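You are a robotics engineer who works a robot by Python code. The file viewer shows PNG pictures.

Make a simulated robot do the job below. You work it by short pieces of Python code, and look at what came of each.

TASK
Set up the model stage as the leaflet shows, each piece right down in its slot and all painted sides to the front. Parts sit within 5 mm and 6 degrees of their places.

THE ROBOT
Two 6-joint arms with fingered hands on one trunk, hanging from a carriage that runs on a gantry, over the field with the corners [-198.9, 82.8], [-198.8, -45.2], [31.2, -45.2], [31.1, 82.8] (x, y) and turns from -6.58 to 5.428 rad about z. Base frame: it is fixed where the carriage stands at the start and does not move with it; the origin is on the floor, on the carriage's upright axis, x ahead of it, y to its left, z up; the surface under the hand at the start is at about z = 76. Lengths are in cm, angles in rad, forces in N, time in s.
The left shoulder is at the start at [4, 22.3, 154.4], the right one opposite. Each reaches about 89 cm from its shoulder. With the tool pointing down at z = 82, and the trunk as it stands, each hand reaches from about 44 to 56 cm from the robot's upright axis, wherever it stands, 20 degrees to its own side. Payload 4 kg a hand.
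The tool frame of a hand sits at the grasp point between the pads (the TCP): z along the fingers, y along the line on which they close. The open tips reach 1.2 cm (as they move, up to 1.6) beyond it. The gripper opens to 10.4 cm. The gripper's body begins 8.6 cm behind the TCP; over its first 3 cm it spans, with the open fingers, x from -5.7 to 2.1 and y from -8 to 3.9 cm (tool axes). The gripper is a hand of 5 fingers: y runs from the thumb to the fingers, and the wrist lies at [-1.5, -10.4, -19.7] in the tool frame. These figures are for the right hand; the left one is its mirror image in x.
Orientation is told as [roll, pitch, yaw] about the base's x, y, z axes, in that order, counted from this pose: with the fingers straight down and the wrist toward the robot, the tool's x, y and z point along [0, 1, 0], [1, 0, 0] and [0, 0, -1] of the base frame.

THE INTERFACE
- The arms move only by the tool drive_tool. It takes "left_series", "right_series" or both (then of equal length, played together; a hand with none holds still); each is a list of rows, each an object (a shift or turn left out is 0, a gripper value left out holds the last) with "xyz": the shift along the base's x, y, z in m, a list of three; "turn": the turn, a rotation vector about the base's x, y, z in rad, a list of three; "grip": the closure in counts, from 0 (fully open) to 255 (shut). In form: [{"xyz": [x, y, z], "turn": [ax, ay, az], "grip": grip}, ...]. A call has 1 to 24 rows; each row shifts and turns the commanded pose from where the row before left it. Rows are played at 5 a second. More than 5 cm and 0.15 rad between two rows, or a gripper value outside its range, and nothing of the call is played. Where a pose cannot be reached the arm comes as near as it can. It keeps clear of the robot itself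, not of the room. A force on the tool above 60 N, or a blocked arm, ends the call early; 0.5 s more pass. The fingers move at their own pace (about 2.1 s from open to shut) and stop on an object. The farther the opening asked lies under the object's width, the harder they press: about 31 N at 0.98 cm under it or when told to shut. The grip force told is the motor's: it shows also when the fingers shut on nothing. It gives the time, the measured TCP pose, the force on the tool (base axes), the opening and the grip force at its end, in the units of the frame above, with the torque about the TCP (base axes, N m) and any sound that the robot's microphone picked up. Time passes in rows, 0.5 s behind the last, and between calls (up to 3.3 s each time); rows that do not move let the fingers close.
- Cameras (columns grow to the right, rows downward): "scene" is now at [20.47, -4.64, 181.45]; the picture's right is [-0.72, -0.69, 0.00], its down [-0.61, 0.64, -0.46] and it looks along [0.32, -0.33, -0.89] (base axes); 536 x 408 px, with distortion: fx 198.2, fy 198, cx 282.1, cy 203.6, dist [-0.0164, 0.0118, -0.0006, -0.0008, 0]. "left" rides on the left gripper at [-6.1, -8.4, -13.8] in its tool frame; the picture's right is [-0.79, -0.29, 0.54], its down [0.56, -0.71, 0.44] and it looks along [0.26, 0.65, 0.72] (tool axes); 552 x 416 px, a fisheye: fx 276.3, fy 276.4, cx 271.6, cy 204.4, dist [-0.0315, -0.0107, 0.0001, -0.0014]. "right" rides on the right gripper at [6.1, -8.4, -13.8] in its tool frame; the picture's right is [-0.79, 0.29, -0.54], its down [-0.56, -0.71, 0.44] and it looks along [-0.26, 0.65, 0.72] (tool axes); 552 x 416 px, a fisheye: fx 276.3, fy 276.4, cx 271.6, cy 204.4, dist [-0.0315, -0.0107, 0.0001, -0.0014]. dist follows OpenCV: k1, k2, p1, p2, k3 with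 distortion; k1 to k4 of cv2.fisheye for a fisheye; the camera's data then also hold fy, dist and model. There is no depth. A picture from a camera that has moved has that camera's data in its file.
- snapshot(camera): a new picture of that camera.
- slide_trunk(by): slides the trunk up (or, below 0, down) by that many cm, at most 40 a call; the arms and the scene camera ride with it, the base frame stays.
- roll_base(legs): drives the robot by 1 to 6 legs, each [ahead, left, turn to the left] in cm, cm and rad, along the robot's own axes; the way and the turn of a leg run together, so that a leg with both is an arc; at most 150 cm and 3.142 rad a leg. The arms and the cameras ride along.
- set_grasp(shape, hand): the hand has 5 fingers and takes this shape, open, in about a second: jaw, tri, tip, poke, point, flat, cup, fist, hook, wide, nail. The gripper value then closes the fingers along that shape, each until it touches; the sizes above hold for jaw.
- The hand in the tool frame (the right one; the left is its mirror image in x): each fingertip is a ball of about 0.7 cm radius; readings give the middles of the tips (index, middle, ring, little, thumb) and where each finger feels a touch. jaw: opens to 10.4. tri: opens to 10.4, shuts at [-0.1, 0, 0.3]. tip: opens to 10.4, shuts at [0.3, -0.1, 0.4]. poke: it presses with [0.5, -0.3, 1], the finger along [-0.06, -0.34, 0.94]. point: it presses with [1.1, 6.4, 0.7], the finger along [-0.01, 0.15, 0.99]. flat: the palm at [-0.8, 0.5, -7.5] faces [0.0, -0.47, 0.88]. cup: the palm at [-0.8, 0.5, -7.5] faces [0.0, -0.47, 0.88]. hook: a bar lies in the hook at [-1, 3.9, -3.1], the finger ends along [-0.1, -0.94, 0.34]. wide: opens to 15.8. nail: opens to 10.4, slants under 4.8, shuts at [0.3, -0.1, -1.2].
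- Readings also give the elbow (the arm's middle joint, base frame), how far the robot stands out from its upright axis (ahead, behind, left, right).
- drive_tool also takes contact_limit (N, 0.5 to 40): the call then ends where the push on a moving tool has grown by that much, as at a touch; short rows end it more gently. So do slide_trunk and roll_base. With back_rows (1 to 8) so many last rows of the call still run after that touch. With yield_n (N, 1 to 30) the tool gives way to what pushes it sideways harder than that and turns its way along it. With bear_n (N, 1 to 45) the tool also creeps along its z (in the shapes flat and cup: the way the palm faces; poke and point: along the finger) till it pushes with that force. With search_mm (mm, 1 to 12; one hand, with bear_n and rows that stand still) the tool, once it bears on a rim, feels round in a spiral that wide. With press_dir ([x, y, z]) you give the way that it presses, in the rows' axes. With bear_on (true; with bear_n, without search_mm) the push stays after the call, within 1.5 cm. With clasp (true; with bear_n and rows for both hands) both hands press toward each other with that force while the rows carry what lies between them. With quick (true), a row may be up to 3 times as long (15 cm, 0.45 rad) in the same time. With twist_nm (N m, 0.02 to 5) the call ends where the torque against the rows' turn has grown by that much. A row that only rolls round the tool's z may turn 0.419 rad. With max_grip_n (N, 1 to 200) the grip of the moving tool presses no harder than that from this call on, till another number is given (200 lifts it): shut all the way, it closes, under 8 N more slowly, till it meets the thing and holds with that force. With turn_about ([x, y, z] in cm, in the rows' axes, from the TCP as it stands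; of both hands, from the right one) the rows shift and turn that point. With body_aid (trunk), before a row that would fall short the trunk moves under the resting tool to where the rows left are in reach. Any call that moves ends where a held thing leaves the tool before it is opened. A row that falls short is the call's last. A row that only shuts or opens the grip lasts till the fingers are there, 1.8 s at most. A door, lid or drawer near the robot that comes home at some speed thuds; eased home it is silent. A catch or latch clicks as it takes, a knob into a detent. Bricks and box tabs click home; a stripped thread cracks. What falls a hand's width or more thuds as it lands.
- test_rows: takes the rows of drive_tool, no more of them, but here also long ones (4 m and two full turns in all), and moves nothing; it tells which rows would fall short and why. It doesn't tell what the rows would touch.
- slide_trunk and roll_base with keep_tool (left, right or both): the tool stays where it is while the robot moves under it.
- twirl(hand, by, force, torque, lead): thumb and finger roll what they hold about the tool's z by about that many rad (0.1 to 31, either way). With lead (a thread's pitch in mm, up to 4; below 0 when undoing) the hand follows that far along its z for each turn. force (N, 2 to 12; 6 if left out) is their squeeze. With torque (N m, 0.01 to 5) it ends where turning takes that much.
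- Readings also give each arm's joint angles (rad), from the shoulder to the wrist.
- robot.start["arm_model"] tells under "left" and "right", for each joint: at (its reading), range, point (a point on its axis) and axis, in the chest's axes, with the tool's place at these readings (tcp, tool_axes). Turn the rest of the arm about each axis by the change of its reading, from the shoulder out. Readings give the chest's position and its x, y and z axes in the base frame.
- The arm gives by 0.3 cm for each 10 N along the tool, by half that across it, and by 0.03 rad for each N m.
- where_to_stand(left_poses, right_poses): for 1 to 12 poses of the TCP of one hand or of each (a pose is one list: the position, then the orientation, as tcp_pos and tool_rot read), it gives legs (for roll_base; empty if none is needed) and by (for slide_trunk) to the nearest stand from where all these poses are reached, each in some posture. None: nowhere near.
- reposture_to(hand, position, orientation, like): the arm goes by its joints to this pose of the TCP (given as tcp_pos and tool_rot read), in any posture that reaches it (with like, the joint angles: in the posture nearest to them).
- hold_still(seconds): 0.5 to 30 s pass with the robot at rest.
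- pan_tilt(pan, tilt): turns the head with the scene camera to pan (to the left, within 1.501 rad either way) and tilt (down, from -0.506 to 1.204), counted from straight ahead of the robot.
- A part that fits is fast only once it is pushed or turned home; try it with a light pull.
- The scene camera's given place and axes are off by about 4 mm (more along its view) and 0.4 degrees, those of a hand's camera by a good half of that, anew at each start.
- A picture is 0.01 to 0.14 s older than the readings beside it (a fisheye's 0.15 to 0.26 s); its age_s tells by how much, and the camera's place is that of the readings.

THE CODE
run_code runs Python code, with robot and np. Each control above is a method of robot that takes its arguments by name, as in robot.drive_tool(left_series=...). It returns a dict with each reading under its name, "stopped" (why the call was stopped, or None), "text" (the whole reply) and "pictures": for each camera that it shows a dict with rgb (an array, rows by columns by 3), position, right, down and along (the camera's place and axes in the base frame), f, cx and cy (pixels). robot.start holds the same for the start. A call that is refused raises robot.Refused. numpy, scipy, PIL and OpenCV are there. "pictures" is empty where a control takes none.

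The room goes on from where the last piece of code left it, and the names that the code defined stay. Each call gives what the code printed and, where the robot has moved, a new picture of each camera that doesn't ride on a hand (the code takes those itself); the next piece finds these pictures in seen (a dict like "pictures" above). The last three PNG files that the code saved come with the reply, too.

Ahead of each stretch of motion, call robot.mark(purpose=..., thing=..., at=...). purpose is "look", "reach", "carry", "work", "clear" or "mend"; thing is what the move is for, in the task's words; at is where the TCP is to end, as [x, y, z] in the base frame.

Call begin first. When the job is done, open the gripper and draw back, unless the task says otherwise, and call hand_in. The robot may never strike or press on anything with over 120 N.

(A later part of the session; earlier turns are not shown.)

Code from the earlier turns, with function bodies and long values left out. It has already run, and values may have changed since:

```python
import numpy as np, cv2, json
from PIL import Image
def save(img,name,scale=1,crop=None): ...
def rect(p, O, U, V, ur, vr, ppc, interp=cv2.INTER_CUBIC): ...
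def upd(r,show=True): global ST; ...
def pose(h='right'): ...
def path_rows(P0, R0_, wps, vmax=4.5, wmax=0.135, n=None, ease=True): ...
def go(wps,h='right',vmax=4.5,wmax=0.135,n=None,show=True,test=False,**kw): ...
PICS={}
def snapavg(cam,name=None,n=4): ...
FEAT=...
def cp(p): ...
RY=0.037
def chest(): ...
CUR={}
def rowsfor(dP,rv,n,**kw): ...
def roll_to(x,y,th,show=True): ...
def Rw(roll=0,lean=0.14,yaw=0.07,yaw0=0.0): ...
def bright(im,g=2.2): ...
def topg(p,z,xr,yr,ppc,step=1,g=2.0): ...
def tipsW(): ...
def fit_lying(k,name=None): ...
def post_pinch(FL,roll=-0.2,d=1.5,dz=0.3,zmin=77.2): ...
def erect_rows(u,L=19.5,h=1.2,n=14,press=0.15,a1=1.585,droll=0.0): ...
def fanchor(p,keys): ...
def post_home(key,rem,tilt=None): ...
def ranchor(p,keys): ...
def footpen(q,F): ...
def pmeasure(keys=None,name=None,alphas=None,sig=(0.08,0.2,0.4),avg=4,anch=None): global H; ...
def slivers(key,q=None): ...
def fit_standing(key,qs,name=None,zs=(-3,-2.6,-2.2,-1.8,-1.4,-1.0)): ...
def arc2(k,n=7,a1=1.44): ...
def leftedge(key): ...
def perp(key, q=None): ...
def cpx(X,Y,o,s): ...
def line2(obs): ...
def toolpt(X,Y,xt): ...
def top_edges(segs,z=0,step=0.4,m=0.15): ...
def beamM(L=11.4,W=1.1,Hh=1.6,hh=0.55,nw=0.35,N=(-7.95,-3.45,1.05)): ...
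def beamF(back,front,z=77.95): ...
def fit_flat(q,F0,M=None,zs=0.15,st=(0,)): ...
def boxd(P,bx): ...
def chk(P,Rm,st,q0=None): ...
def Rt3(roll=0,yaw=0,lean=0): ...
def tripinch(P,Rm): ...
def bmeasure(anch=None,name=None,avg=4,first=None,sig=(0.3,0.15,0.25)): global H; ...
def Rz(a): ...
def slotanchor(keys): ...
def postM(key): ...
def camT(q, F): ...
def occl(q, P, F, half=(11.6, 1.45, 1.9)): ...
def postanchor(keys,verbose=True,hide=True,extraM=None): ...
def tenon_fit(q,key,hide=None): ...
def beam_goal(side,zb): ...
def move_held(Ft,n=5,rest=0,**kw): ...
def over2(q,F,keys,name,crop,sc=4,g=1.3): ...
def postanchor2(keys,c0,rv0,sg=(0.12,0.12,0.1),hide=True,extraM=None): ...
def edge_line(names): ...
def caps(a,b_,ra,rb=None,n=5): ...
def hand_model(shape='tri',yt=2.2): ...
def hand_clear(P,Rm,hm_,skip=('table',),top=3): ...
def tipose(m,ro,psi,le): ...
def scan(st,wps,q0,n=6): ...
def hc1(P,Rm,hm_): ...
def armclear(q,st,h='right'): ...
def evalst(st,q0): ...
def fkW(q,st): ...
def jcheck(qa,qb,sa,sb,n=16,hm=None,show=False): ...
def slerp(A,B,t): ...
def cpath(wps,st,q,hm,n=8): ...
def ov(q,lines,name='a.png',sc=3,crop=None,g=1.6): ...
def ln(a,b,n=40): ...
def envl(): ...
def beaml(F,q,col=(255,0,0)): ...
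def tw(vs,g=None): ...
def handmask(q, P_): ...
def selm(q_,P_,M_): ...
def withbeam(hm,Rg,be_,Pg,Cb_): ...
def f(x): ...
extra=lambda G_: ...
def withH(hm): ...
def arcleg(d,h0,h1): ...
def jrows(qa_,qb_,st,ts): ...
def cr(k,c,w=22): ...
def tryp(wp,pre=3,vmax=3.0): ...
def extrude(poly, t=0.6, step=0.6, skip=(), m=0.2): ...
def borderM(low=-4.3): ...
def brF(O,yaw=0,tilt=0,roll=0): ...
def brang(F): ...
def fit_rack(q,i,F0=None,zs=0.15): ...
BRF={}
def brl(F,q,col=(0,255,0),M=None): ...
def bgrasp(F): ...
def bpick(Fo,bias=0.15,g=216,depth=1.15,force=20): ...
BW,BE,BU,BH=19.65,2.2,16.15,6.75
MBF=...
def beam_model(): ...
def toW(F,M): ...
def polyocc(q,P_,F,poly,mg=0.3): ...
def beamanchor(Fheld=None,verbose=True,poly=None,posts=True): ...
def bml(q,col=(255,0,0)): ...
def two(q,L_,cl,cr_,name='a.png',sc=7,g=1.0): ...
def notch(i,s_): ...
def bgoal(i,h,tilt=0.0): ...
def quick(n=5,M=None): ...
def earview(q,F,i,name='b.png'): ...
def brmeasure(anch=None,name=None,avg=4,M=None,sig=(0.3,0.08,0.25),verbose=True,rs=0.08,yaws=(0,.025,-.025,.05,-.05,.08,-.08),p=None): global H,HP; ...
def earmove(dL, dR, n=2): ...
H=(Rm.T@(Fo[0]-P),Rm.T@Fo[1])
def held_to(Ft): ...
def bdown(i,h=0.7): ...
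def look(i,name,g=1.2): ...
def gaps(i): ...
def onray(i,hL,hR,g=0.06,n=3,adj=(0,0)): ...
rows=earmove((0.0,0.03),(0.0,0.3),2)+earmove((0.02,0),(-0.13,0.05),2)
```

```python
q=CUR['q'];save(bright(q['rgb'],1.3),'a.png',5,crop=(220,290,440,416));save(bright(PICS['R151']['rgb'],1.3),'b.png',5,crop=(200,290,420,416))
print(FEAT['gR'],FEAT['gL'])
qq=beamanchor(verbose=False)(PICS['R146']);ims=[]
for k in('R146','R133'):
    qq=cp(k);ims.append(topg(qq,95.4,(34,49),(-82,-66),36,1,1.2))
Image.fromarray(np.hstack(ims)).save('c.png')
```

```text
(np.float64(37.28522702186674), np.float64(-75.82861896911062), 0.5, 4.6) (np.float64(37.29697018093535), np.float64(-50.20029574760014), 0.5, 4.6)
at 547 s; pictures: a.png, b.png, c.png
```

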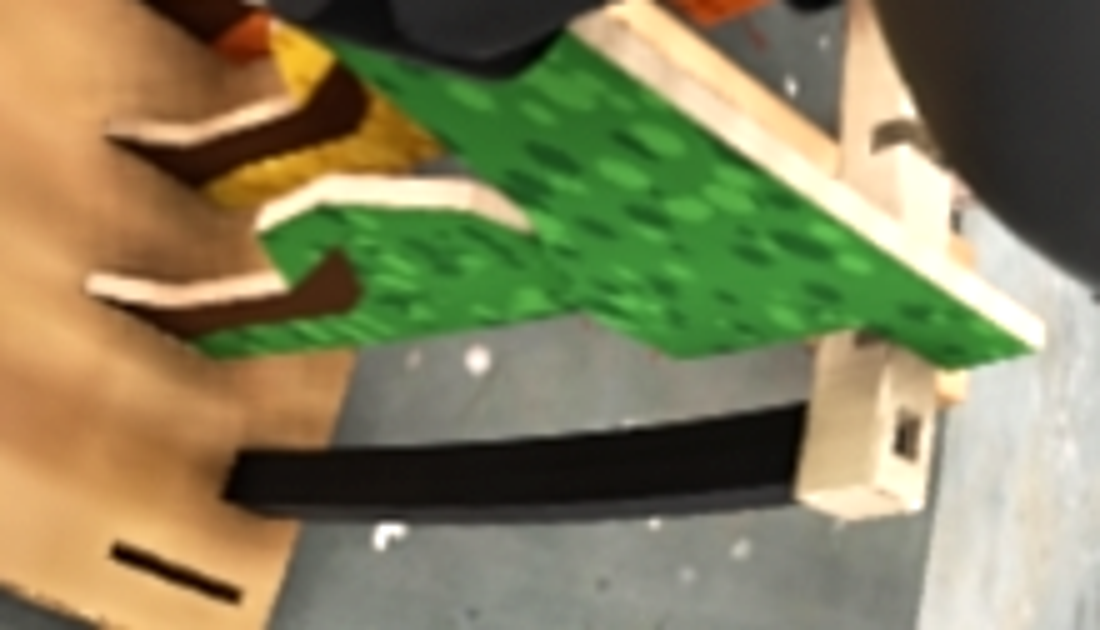

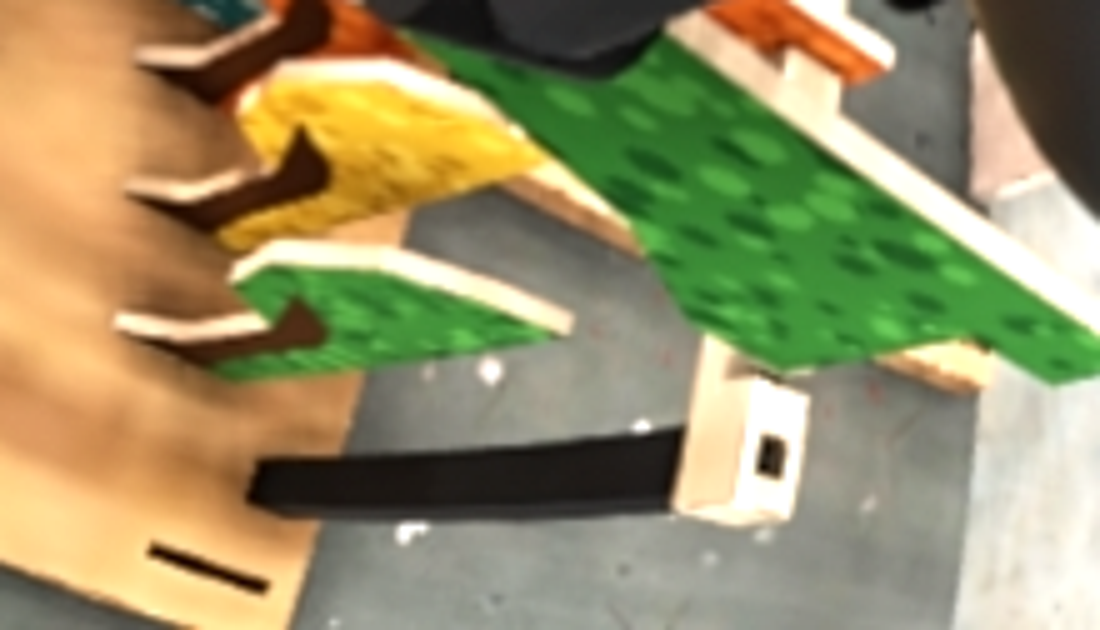

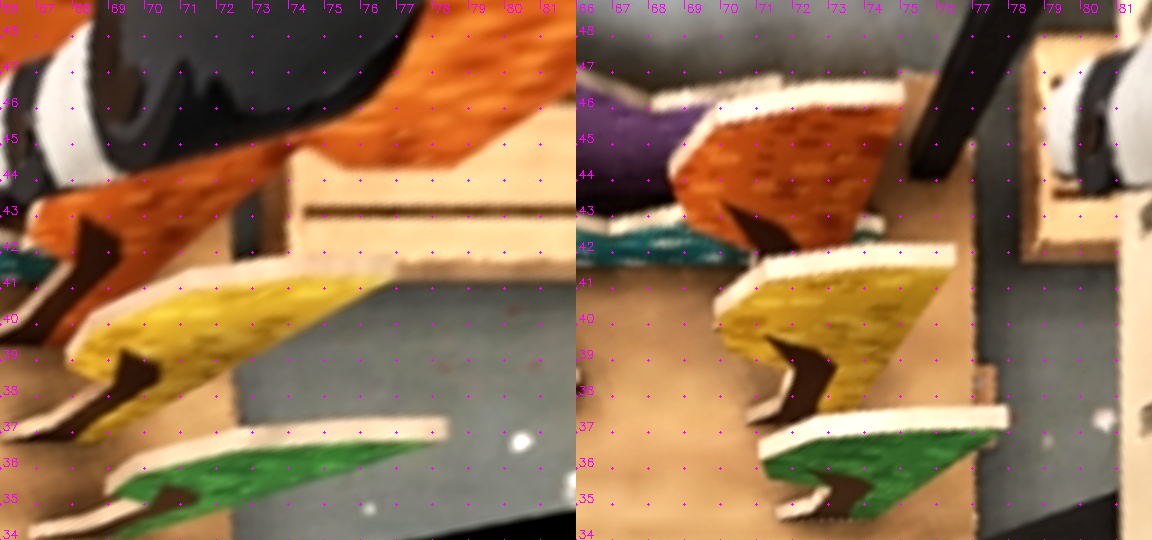

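```python
ims=[];c=notch(0,'R');Hs=H
for k in('R153','R159','R160','R161'):
    qq=beamanchor(verbose=False)(PICS[k]);a=rect(qq,c+[0,1.1,0],[1,0,0],[0,0,1],(-1.2,1.2),(-1.3,0.9),120).astype(float)
    a=np.clip((a/255)**0.8*380,0,255).astype(np.uint8).copy()
    for x_,z_ in[(-.35,0),(-.35,-.4),(-.35,-.8),(0,-.8),(.35,-.8),(.35,-.4),(.35,0),(-.7,0),(-1.05,0)]: cv2.circle(a,(int((x_+1.2)*120),int((0.9-z_)*120)),2,(255,0,0),-1)
    b_=rect(qq,c,[0,-1,0],[1,0,0],(-1.6,1.6),(-3.7,0.6),90).astype(float);b_=np.clip((b_/255)**0.9*300,0,255).astype(np.uint8).copy()
    for v in(-.35,-1.55,-2.65,-3.4):
        for u in(-1.1,-.5,0,.5,1.1): cv2.circle(b_,(int((u+1.6)*90),int((0.6-v)*90)),2,(255,0,0),-1)
    ims.append(np.vstack([a,b_]))
Image.fromarray(np.hstack(ims)).save('a.png')
```

```text
at 547 s; pictures: a.png
```

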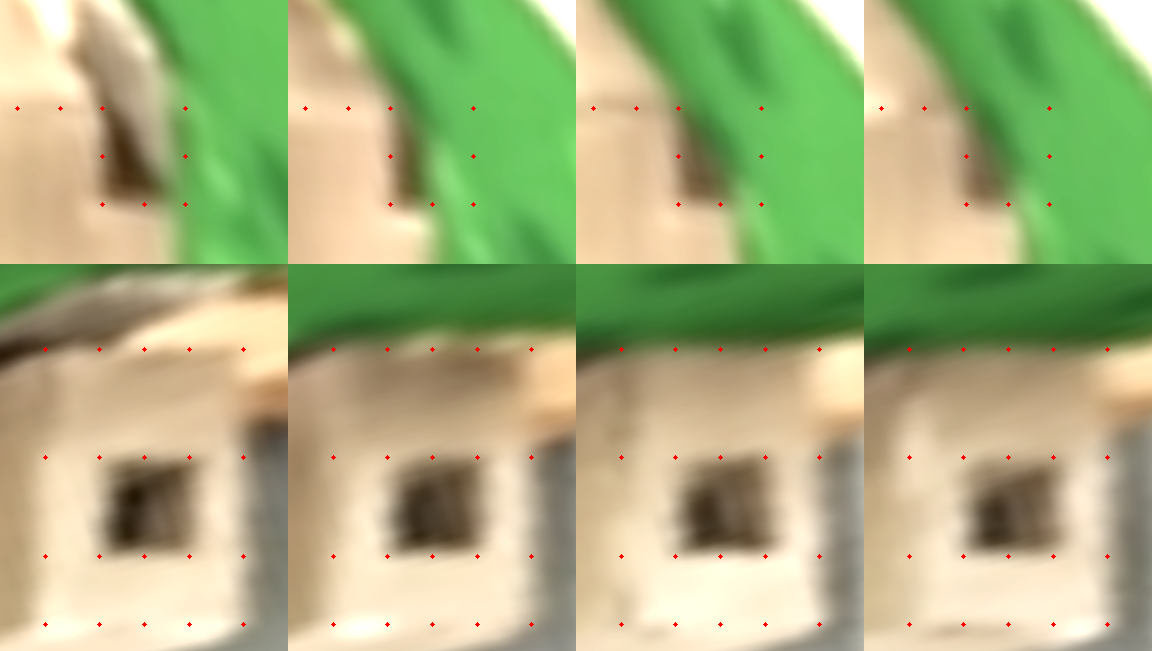

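```python
rows=earmove((0.0,-0.05),(0.0,0.25),2)+earmove((0.0,0),(0.1,0.0),2)
r=upd(robot.drive_tool(right_series=rows));F=look(0,'R162');print(gaps(0))
```

```text
t 547.4 stopped None | R [36.03, -63.0, 100.76] [-0.042, -0.101, 0.09] F [-0.2, -0.6, -0.3] T [-0.02, -0.01, 0.04] w 0.12 gf 8.0 | base [-13.4, -39.7, 0.004]
   extra {'right_touch': [[0.69, 0.42, 0.32], [-1.04, 0.14, 0.31], None, None, [-0.01, -0.42, 0.29]], "right joints allow a turn about the tool's z of": [0.0, -1.571]}
beams n 196 score 106 med 0.28 cam shift [ 0.03 -0.01  0.03] mrad [-3.2 -6.   0.8]
border n 187 score 148 med 0.09 ears [[36.02, -44.98, 99.49], [35.84, -80.56, 100.56]] yaw,tilt,roll [-0.005  0.016 -0.03 ] pinch [ 0.35 -0.   -1.83] yaw in hand -0.094
[(-0.388, -0.686, 0.714), (0.235, 0.384, 0.758)]
at 547 s; pictures: scene, a.png, b.png
```

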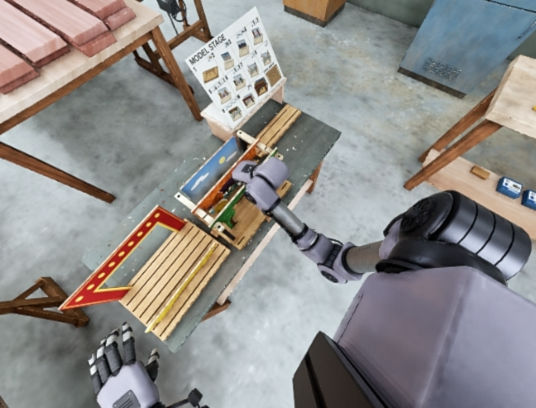

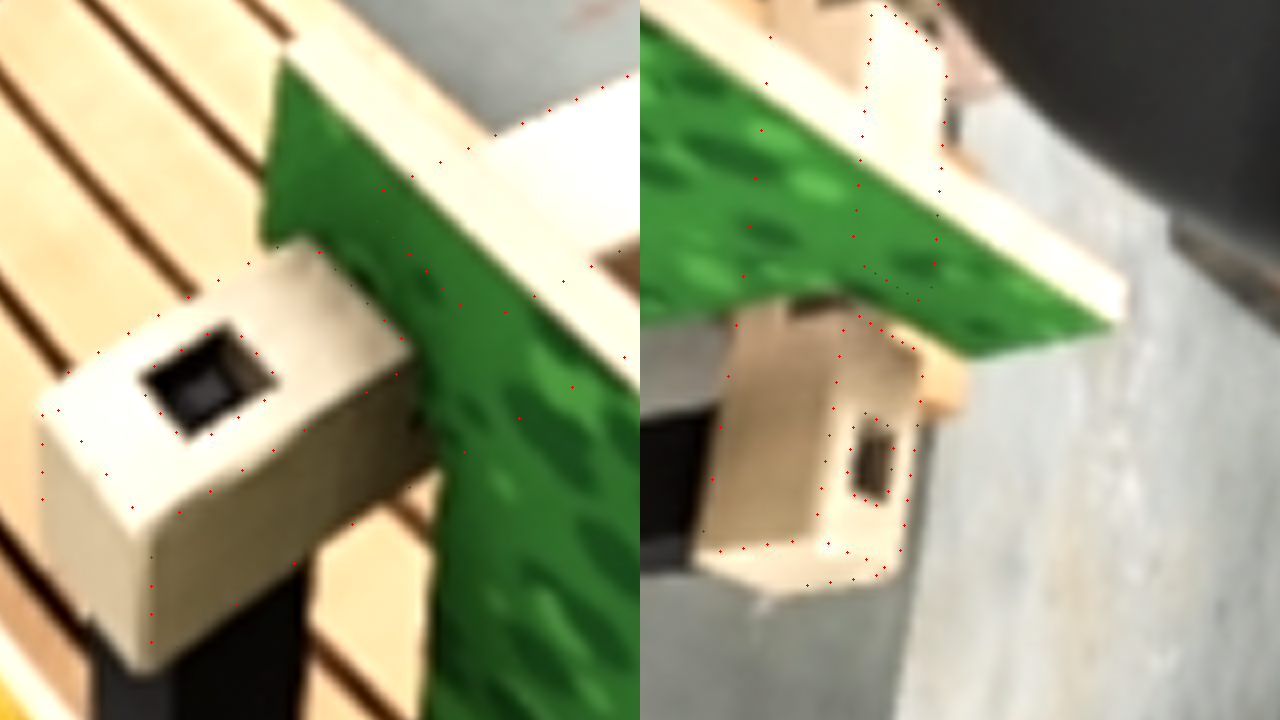

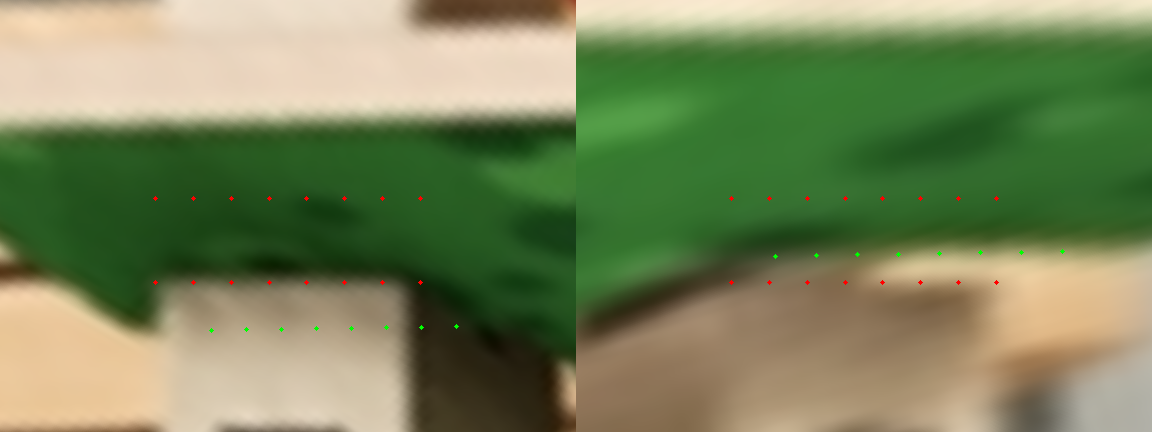

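```python
rows=earmove((-0.03,0.02),(0.12,-0.33),3);rows[0]['xyz'][1]-=0.001;rows[1]['xyz'][1]-=0.001
r=upd(robot.drive_tool(right_series=rows));F=look(0,'R163');print(gaps(0))
```

```text
t 548.2 stopped None | R [36.05, -63.2, 100.66] [-0.029, -0.104, 0.098] F [-0.1, 0.7, 0.1] T [-0.02, -0.03, -0.04] w 0.12 gf 8.1 | base [-13.4, -39.7, 0.004]
   extra {'right_touch': [[0.72, 0.23, 0.27], [-1.0, 0.17, 0.29], None, None, [-0.04, -0.39, 0.32]], "right joints allow a turn about the tool's z of": [0.175, -1.571]}
beams n 193 score 97 med 0.32 cam shift [-0.05  0.06  0.14] mrad [ -0.7 -10.1   3.2]
border n 185 score 143 med 0.09 ears [[35.9, -45.19, 99.86], [35.96, -80.79, 100.16]] yaw,tilt,roll [ 0.002  0.016 -0.008] pinch [ 0.3  -0.12 -1.83] yaw in hand -0.093
[(-0.255, -0.313, 0.726), (0.054, -0.013, 0.747)]
at 548 s; pictures: scene, a.png, b.png
```

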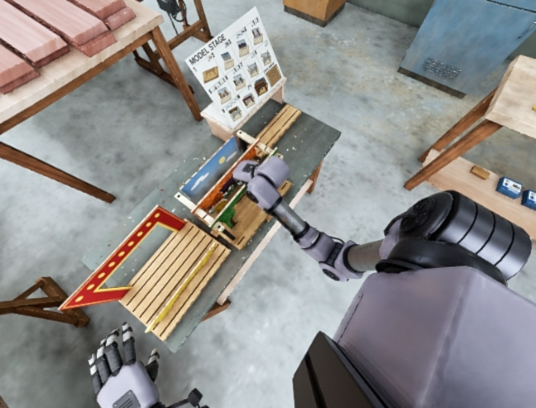

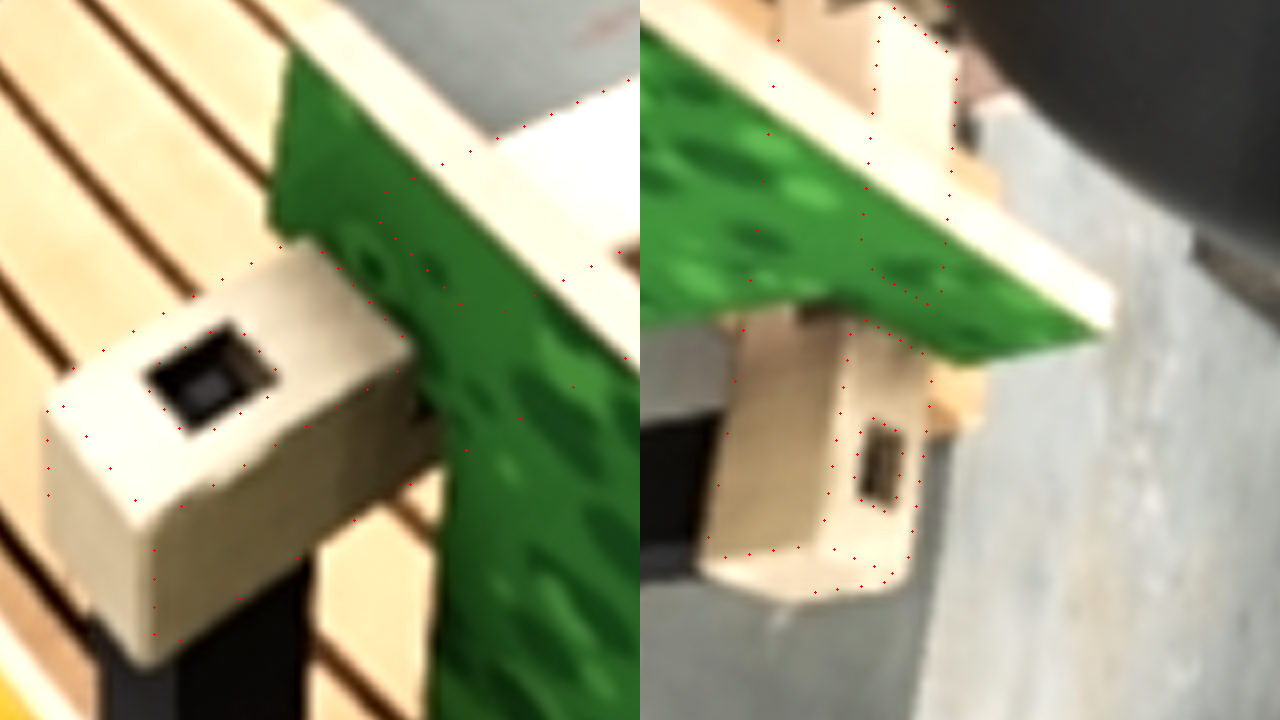

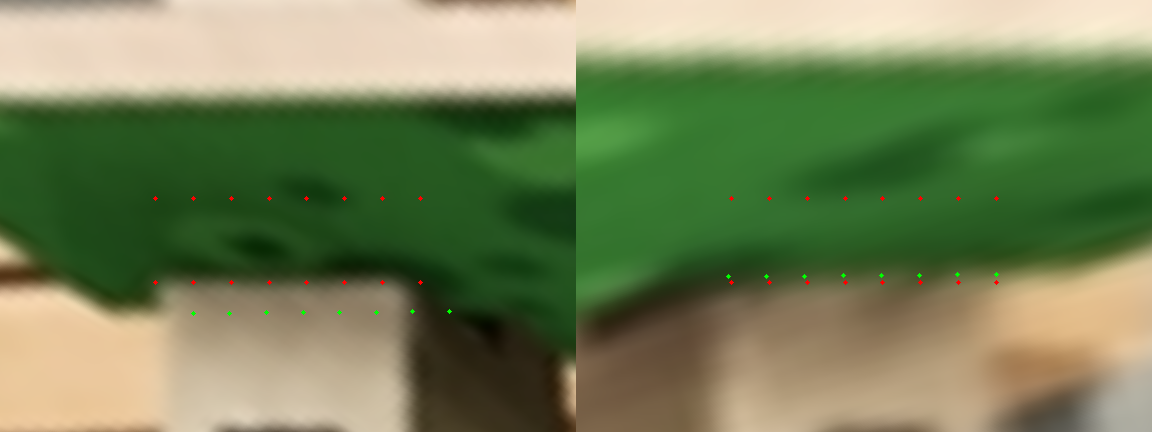

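```python
rows=earmove((0.03,0),(0.12,-0.02),1)+[{}]+earmove((0,-0.2),(0.02,-0.55),4)
r=upd(robot.drive_tool(right_series=rows,contact_limit=3));F=look(0,'R164');print(gaps(0))
```

```text
t 549.7 stopped None | R [36.22, -63.31, 100.21] [-0.017, -0.104, 0.098] F [0.0, 0.4, -0.6] T [-0.03, 0.01, 0.05] w 0.11 gf 7.8 | base [-13.4, -39.7, 0.004]
   extra {'right_touch': [[0.72, 0.33, 0.28], [-1.04, 0.15, 0.23], None, None, [-0.05, -0.41, 0.28]], "right joints allow a turn about the tool's z of": [0.175, -1.571]}
beams n 197 score 98 med 0.31 cam shift [-0.01  0.09  0.09] mrad [ 3.3 -3.7  2.5]
border n 183 score 136 med 0.09 ears [[36.0, -45.3, 99.59], [36.13, -80.93, 99.56]] yaw,tilt,roll [0.004 0.019 0.001] pinch [ 0.3   0.04 -1.81] yaw in hand -0.092
[(-0.351, -0.581, 0.737), (-0.224, -0.613, 0.745)]
at 550 s; pictures: scene, a.png, b.png
```

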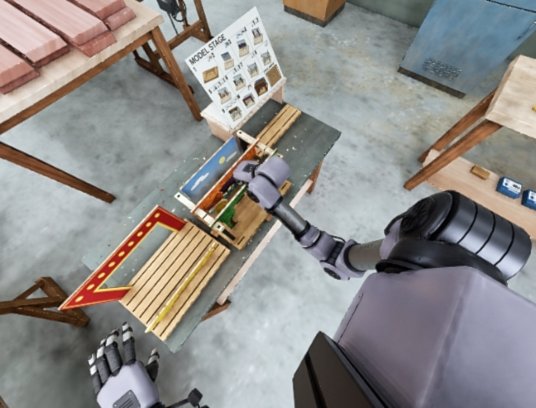

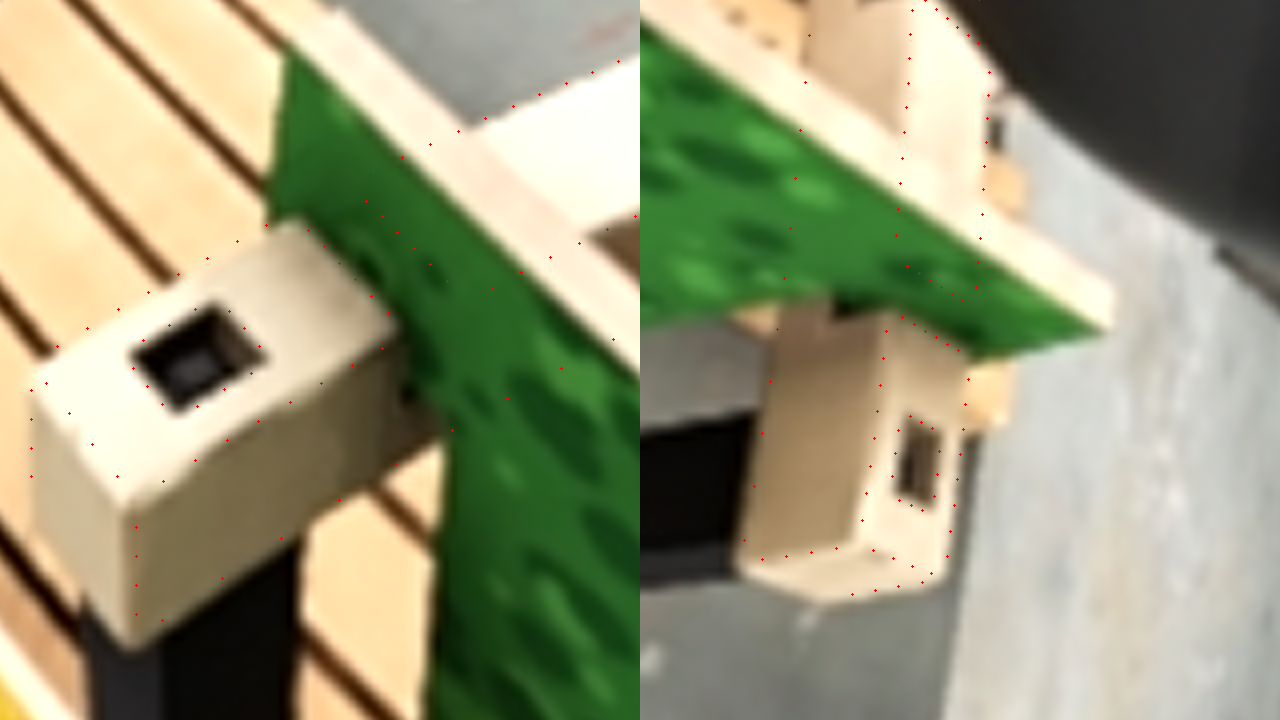

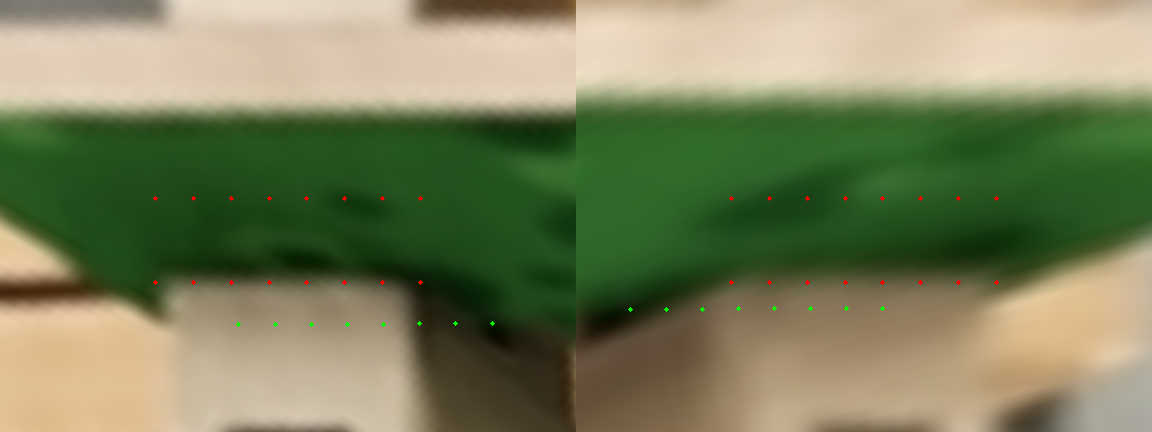

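```python
robot.mark(purpose='carry',thing='green border',at=[36.1,-63.1,99.9])
rows=[{'xyz':[-0.0008,0.001,-0.001]}]+rowsfor([0,0,-0.6],[0,0,0],4)
r=upd(robot.drive_tool(right_series=rows,contact_limit=2.5));F=look(0,'R165');print(gaps(0))
```

```text
t 551.2 stopped stopped in row 5 (right hand): the force on the tool changed by as much as was asked; the commanded pose now lies on the row's line, as far along as the tool got | R [36.06, -63.18, 100.08] [-0.017, -0.105, 0.097] F [-0.3, 0.1, 0.5] T [0.02, -0.02, -0.01] w 0.11 gf 7.9 | base [-13.4, -39.7, 0.004]
   extra {'right_touch': [[0.62, 0.34, 0.29], [-1.08, 0.07, 0.29], None, None, [-0.16, -0.44, 0.29]], "right joints allow a turn about the tool's z of": [0.175, -1.571], 'stopped in row 5 (right hand)': "the force on the tool changed by as much as was asked; the commanded pose now lies on the row's line, as far along as the tool got"}
beams n 189 score 93 med 0.33 cam shift [ 0.    0.11 -0.03] mrad [-2.3 -7.1  1.7]
border n 184 score 136 med 0.09 ears [[35.97, -45.08, 99.25], [36.07, -80.71, 99.21]] yaw,tilt,roll [0.002 0.005 0.001] pinch [ 0.32 -0.08 -1.78] yaw in hand -0.093
[(-0.632, -0.917, 0.738), (-0.544, -0.963, 0.742)]
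at 551 s; pictures: scene, a.png, b.png
```

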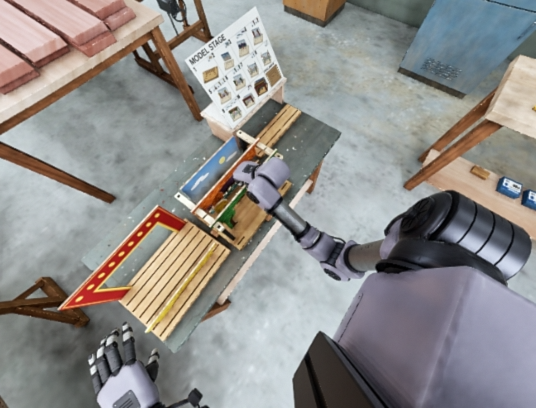

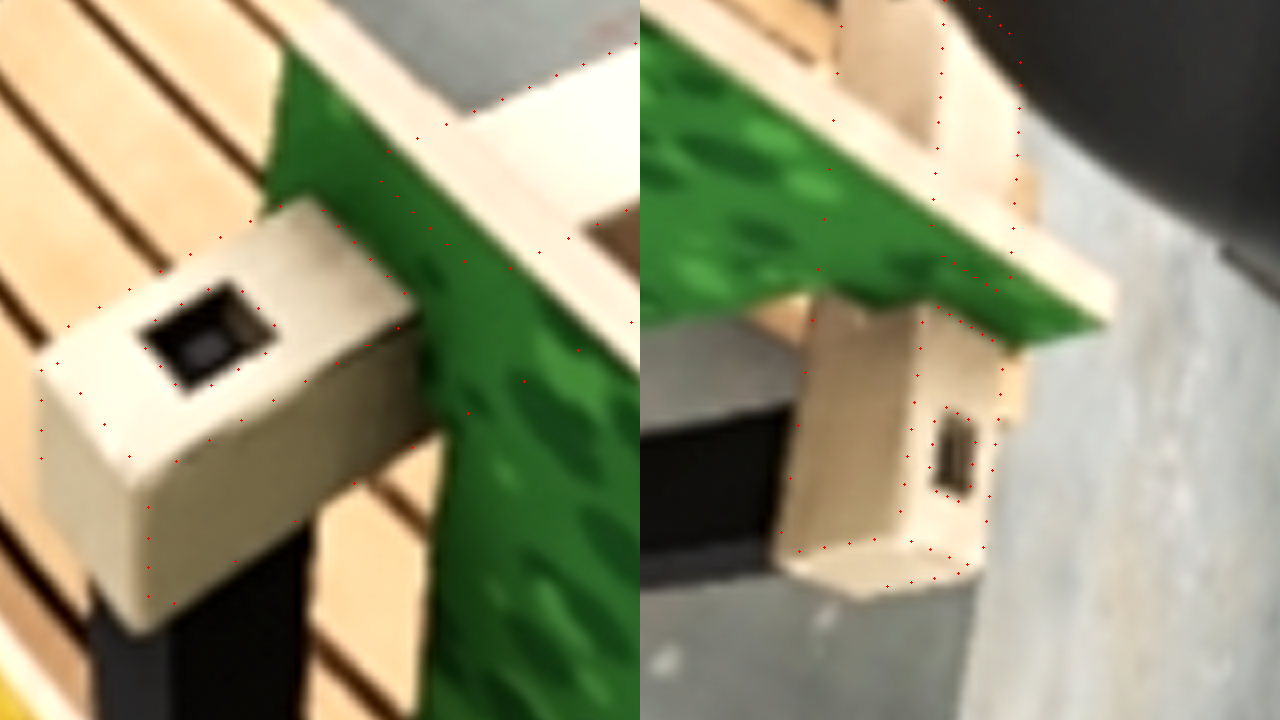

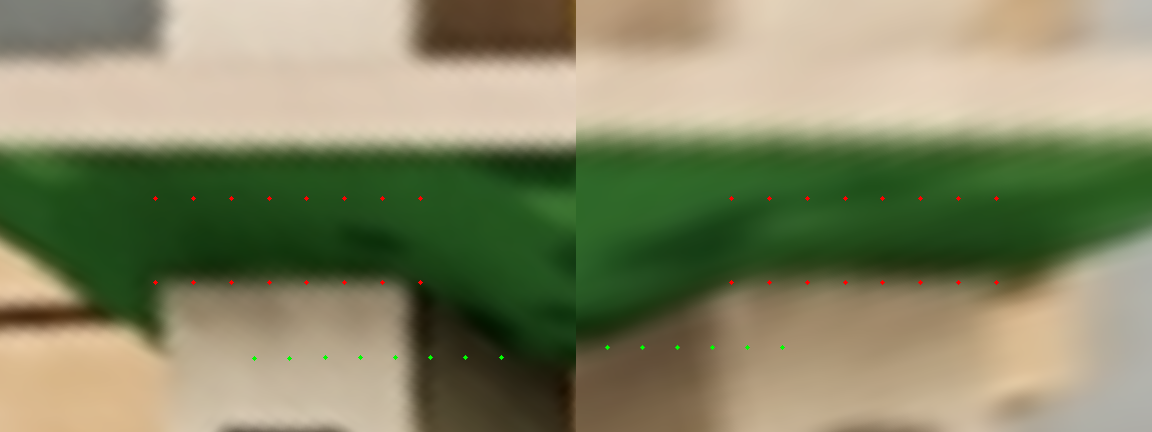

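```python
HUNG=[bgoal(2,-0.8),bgoal(0,-0.8)];Rb=Rw(0,0.115,0.055,RY)
P,Rm=pose();c_,h=chest();Pa=np.array([36.9,P[1],105.3])
robot.mark(purpose='clear',thing='green border',at=Pa.tolist())
rows=[{'xyz':[0,0,0.0006],'grip':212},{},{}]+path_rows(P,Rm,[(P+[0,0,3.2],Rm),(Pa,Rb)],vmax=2.6)
r=upd(robot.drive_tool(right_series=rows))
p=snapavg('right','R166');save(p['rgb'],'a.png',2)
if not r['stopped']:
    robot.mark(purpose='reach',thing='yellow border',at=[36.9,-19.6,82.1])
    r=roll_to(c_[0],c_[1]+43.4,h)
    p=snapavg('right','R167');q=cp(p);q['raw']=p;HP=hand_model('tri',1.7);MBR=borderM()
    o=fit_rack(q,1,BRF[1]);Fo=o[0];print(o[1:4],Fo[0].round(2),brang(Fo).round(3));ov(q,brl(Fo,q),name='b.png',sc=2,g=1.0)
```

```text
t 554.0 stopped None | R [37.06, -62.97, 105.26] [-0.005, -0.112, 0.094] F [-0.2, -0.2, -0.5] T [0.04, -0.03, 0.0] w 1.6 gf 0.1 | base [-13.4, -39.69, 0.004]
   extra {"right joints allow a turn about the tool's z of": [0.175, -1.571]}
t 556.8 stopped None | R [36.98, -20.22, 105.28] [-0.001, -0.117, 0.088] F [0.2, 0.1, -0.2] T [0.06, 0.01, 0.0] w 1.6 gf 0.0 | base [-13.59, 3.97, -0.006]
(np.float64(148.0987019417565), np.float64(0.07848131488821943), 183) [ 36.93 -20.1   83.26] [ 0.041 -0.015  0.   ]
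at 557 s; pictures: scene, a.png, b.png
```

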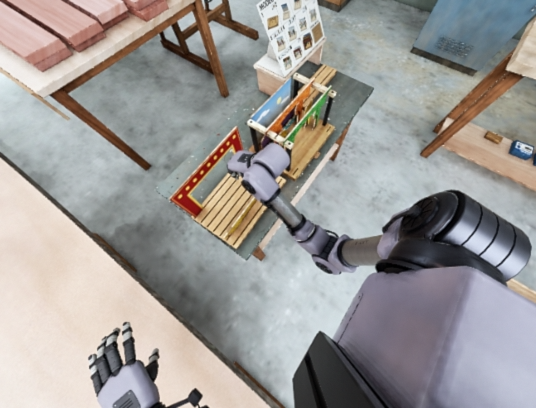

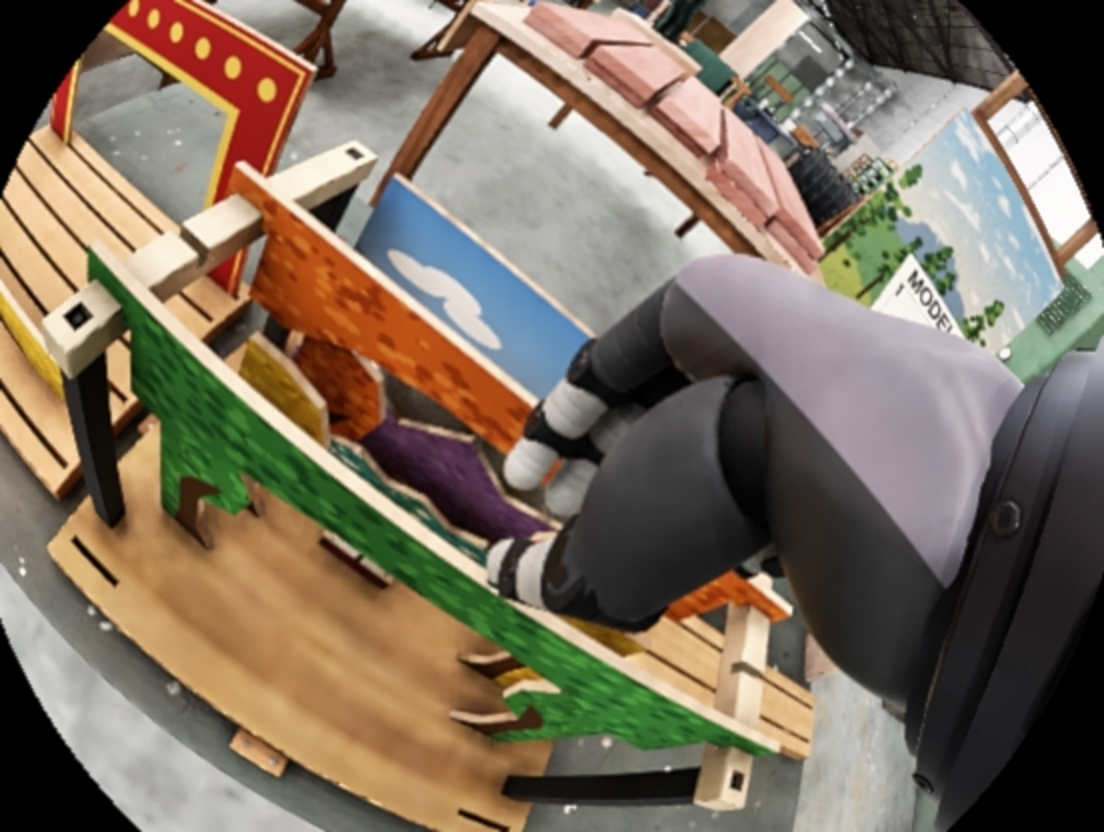

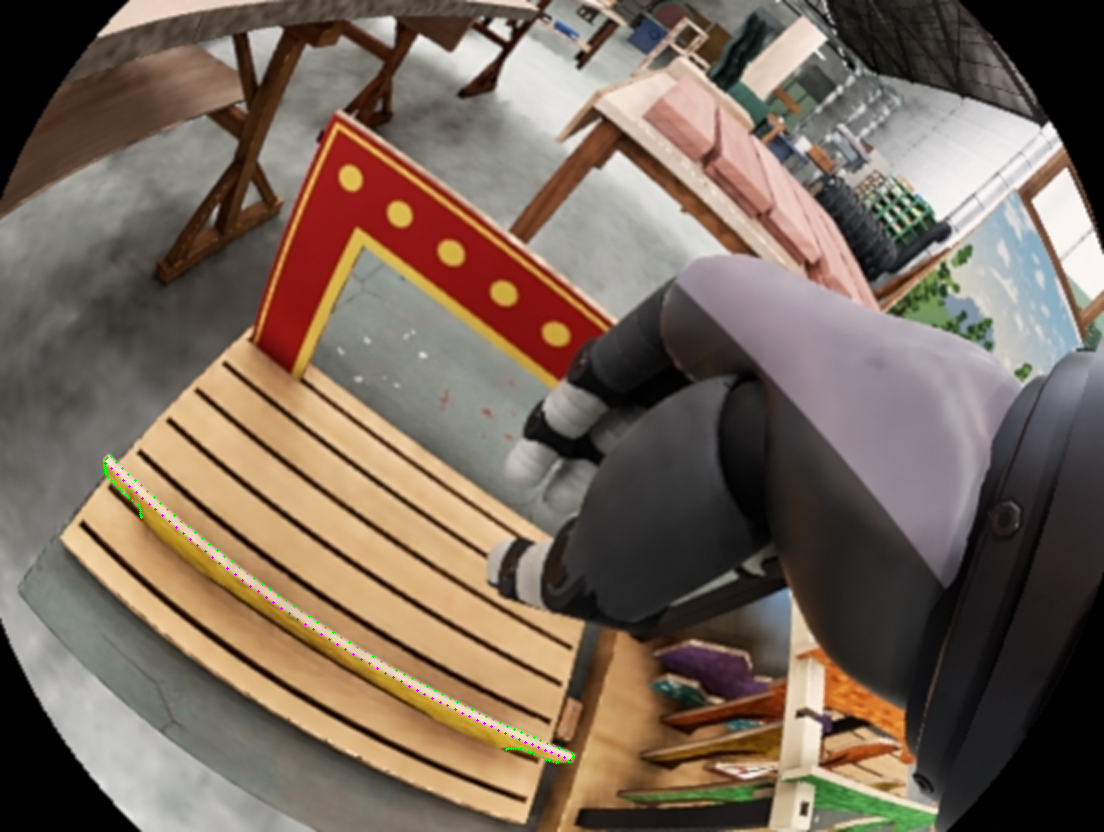

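```python
G=bgrasp(Fo);r=go([(G+[0,0.2,3.6],Rb,214)],vmax=4.5)
p=snapavg('right','R168');q=cp(p);q['raw']=p;HP=hand_model('tri',1.5);o=fit_rack(q,1,Fo,zs=0.25);Fo=o[0];print(o[1:4],Fo[0].round(2),brang(Fo).round(3),((tipsW()[[0,1,4]]-Fo[0])@Fo[1]).round(2))
if o[1]>80 and abs(Fo[0][0]-36.9)<0.4:
    r=bpick((Fo[0]+[0,0.15,0],Fo[1]),bias=0.0,g=214,force=8,depth=1.05)
    if not r['stopped']:
        P,Rm=pose();H=(Rm.T@(Fo[0]-P),Rm.T@Fo[1]);PB=np.array([0.0,-0.0,-1.6]);MBR=MBF
        robot.mark(purpose='carry',thing='yellow border',at=[40.5,-63.0,100.2])
        r=go([(P+[0,0,2.4],Rm)],n=3,contact_limit=8)
        if not r['stopped']:
            Rc=Rz(-RY)@Rm;rows=path_rows(*pose(),[(np.r_[40.4,P[1]+0.2,107.9],Rc)],vmax=4.5)
            t=robot.test_rows(right_series=rows)['text'];print(t[:60])
            if t.startswith('every'):
                r=upd(robot.drive_tool(right_series=rows));F=brmeasure(name='R169');q=CUR['q'];ov(q,brl(F,q),sc=2,g=1.0)
                e=F[0]+np.array([[-16,0,-BH],[16,0,-BH]])@F[1].T;print('lowest',e[:,2])
```

```text
t 558.4 stopped None | R [36.95, -19.67, 85.49] [0.0, -0.117, 0.091] F [0.4, -0.3, 0.3] T [-0.03, 0.03, -0.02] w 1.58 gf 0.1 | base [-13.59, 4.02, -0.006]
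   extra {"right joints allow a turn about the tool's z of": [0.524, -2.967]}
(np.float64(123.6138854056767), np.float64(0.10823074407360259), 144) [ 37.02 -19.88  83.41] [0.04  0.003 0.001] [[-1.01  1.5   1.88]
 [ 0.7   1.65  1.96]
 [-0.1  -1.7   1.65]]
t 560.3 stopped None | R [37.1, -19.53, 82.39] [-0.003, -0.12, 0.088] F [0.9, 0.4, -0.6] T [0.0, 0.02, -0.03] w 1.58 gf 0.1 | base [-13.59, 4.02, -0.006]
   extra {"right joints allow a turn about the tool's z of": [0.698, -2.443]}
[[-0.99  1.65 -1.21]
 [ 0.72  1.79 -1.13]
 [-0.08 -1.56 -1.45]]
t 562.6 stopped None | R [37.07, -19.57, 82.35] [-0.004, -0.117, 0.097] F [-1.3, -0.4, 1.2] T [0.01, 0.0, -0.02] w 0.26 gf 8.4 | base [-13.59, 4.02, -0.006]
   extra {'left_mean force': [0.09, 0.09, 0.11], 'right_mean force': [-0.03, 0.06, 0.15], 'right_touch': [[0.52, 0.29, 0.28], [-1.02, 0.17, 0.31], None, None, [-0.08, -0.31, 0.33]], "right joints allow a turn about the tool's z of": [0.698, -2.443]}
[[-0.77  0.86 -1.41]
 [ 0.83  0.85 -1.43]
 [-0.1  -0.77 -1.5 ]]
t 563.9 stopped None | R [36.88, -19.67, 84.72] [-0.002, -0.117, 0.097] F [0.6, 0.3, -0.3] T [0.01, 0.0, -0.02] w 0.26 gf 8.4 | base [-13.59, 4.01, -0.006]
   extra {'right_touch': [[0.54, 0.31, 0.27], [-0.97, 0.21, 0.29], None, None, [0.03, -0.32, 0.35]], "right joints allow a turn about the tool's z of": [0.524, -2.967]}
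every row is in reach
right fingertips at the last pose, as 
t 565.8 stopped None | R [40.52, -19.31, 108.03] [-0.005, -0.117, 0.063] F [-0.1, 0.7, 0.1] T [0.01, 0.0, 0.0] w 0.26 gf 7.8 | base [-13.59, 4.02, -0.006]
   extra {'right_touch': [[0.54, 0.25, 0.31], [-1.03, 0.15, 0.3], None, None, [0.04, -0.38, 0.27]], "right joints allow a turn about the tool's z of": [0.0, -1.396]}
border n 189 score 154 med 0.08 ears [[40.22, -1.7, 107.82], [40.81, -37.27, 106.39]] yaw,tilt,roll [0.016 0.015 0.04 ] pinch [-0.08  0.   -1.68] yaw in hand -0.047
lowest [103.202 101.917]
at 566 s; pictures: scene, a.png
```

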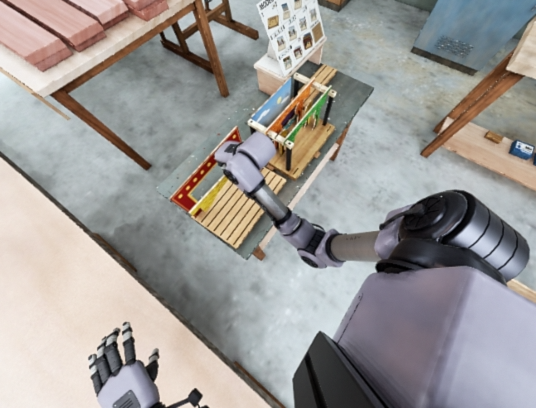

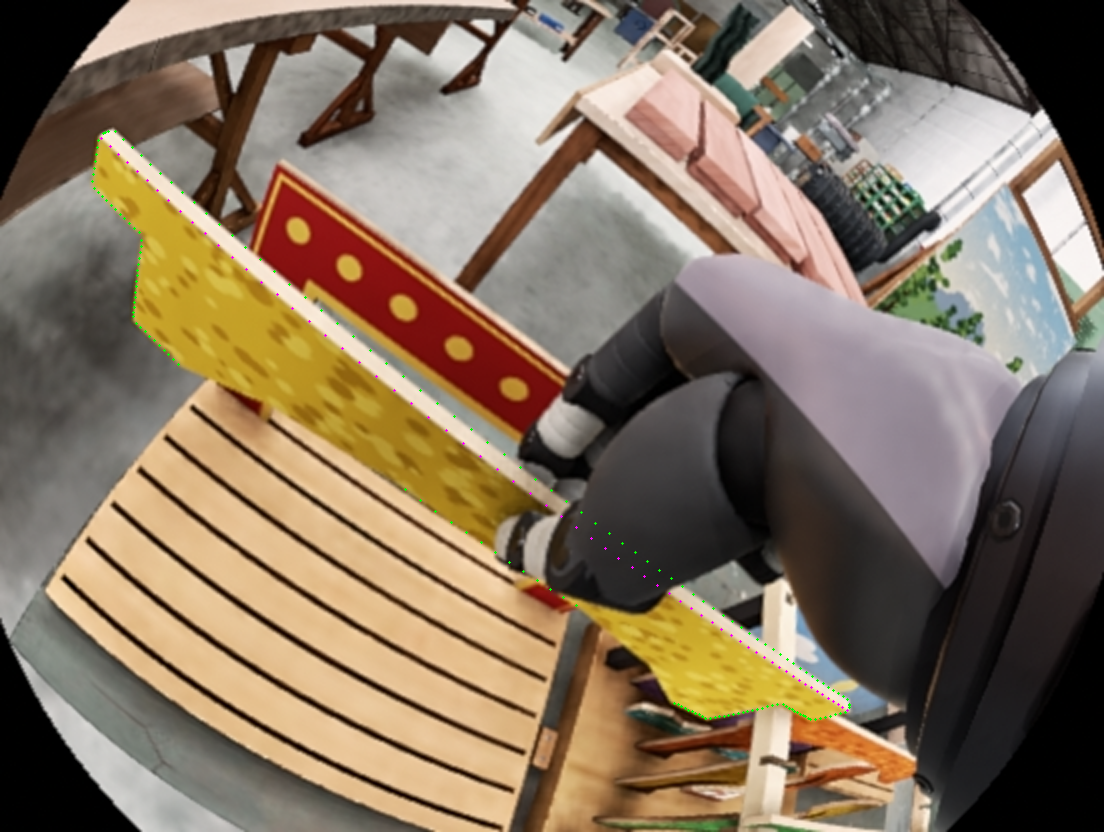

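```python
c_,h=chest();r=roll_to(c_[0]+40.46-F[0][0],c_[1]-63.0-F[0][1],h)
F=brmeasure(beamanchor(),name='R170');q=CUR['q'];ov(q,brl(F,q)+bml(q),sc=2,g=1.0)
```

```text
t 568.7 stopped None | R [40.75, -62.89, 107.95] [-0.005, -0.117, 0.063] F [0.4, 0.8, -0.4] T [-0.03, 0.0, 0.0] w 0.33 gf 7.9 | base [-13.11, -39.72, -0.001]
   extra {'right_touch': [[0.58, 0.27, 0.34], [-1.04, 0.23, 0.31], None, None, [0.0, -0.4, 0.34]]}
beams n 166 score 94 med 0.24 cam shift [0.19 0.16 0.09] mrad [-0.7 -7.5  3.4]
border n 188 score 158 med 0.08 ears [[40.97, -45.09, 107.37], [40.49, -80.69, 106.71]] yaw,tilt,roll [-0.014  0.019  0.018] pinch [-0.04  0.12 -1.65] yaw in hand -0.073
at 569 s; pictures: scene, a.png
```

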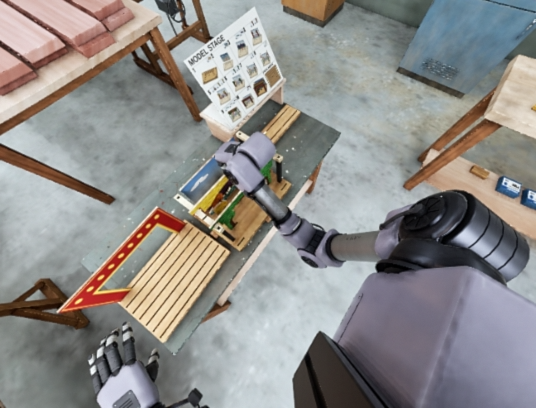

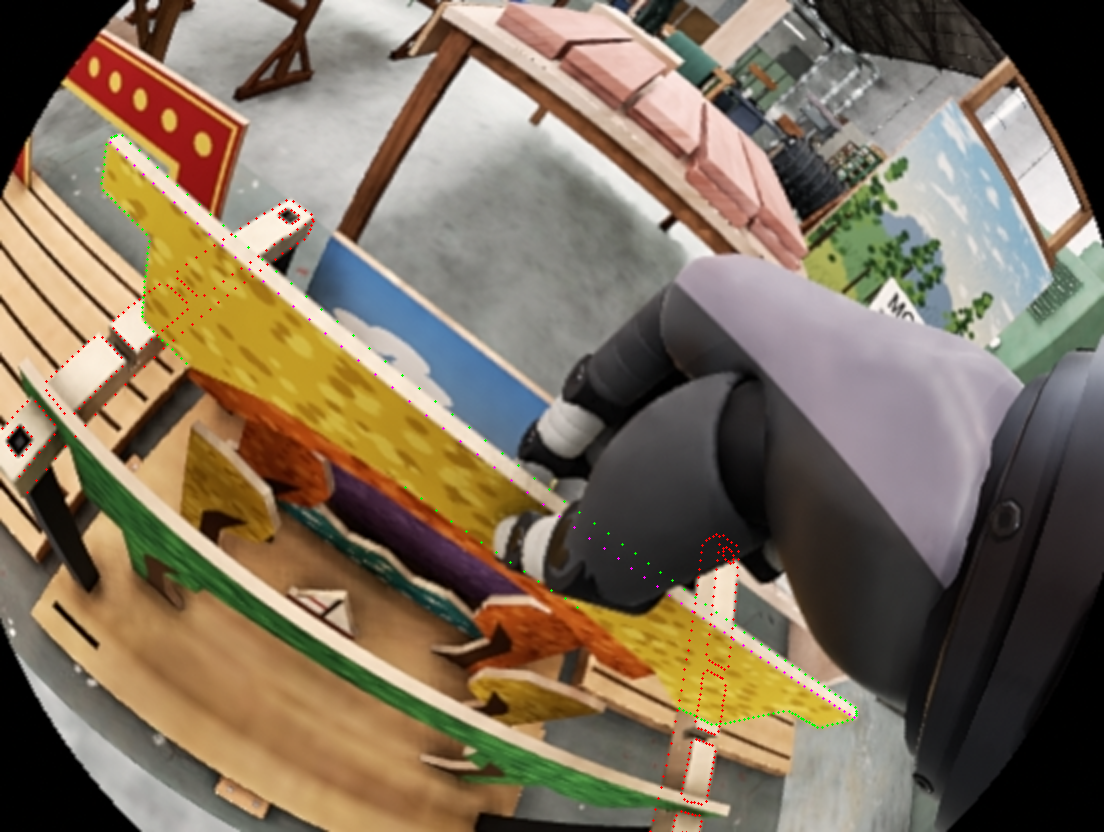

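```python
r=bdown(1);F=look(1,'R171');print(gaps(1))
```

```text
t 571.6 stopped None | R [40.46, -63.0, 101.72] [-0.019, -0.106, 0.071] F [0.8, -0.5, -0.5] T [0.01, 0.03, -0.03] w 0.24 gf 7.7 | base [-13.11, -39.76, -0.001]
   extra {'right_touch': [[0.67, 0.29, 0.29], [-1.11, 0.09, 0.3], None, None, [-0.03, -0.39, 0.31]], "right joints allow a turn about the tool's z of": [0.175, -1.571]}
beams n 130 score 68 med 0.27 cam shift [ 0.09 -0.12  0.31] mrad [-3.6 -8.6  1.3]
border n 186 score 157 med 0.07 ears [[40.22, -45.36, 101.92], [40.56, -80.92, 100.4]] yaw,tilt,roll [ 0.009 -0.004  0.043] pinch [ 0.06  0.04 -1.84] yaw in hand -0.06
[(1.104, 1.752, 0.744), (0.323, 0.232, 0.69)]
at 572 s; pictures: scene, a.png, b.png
```

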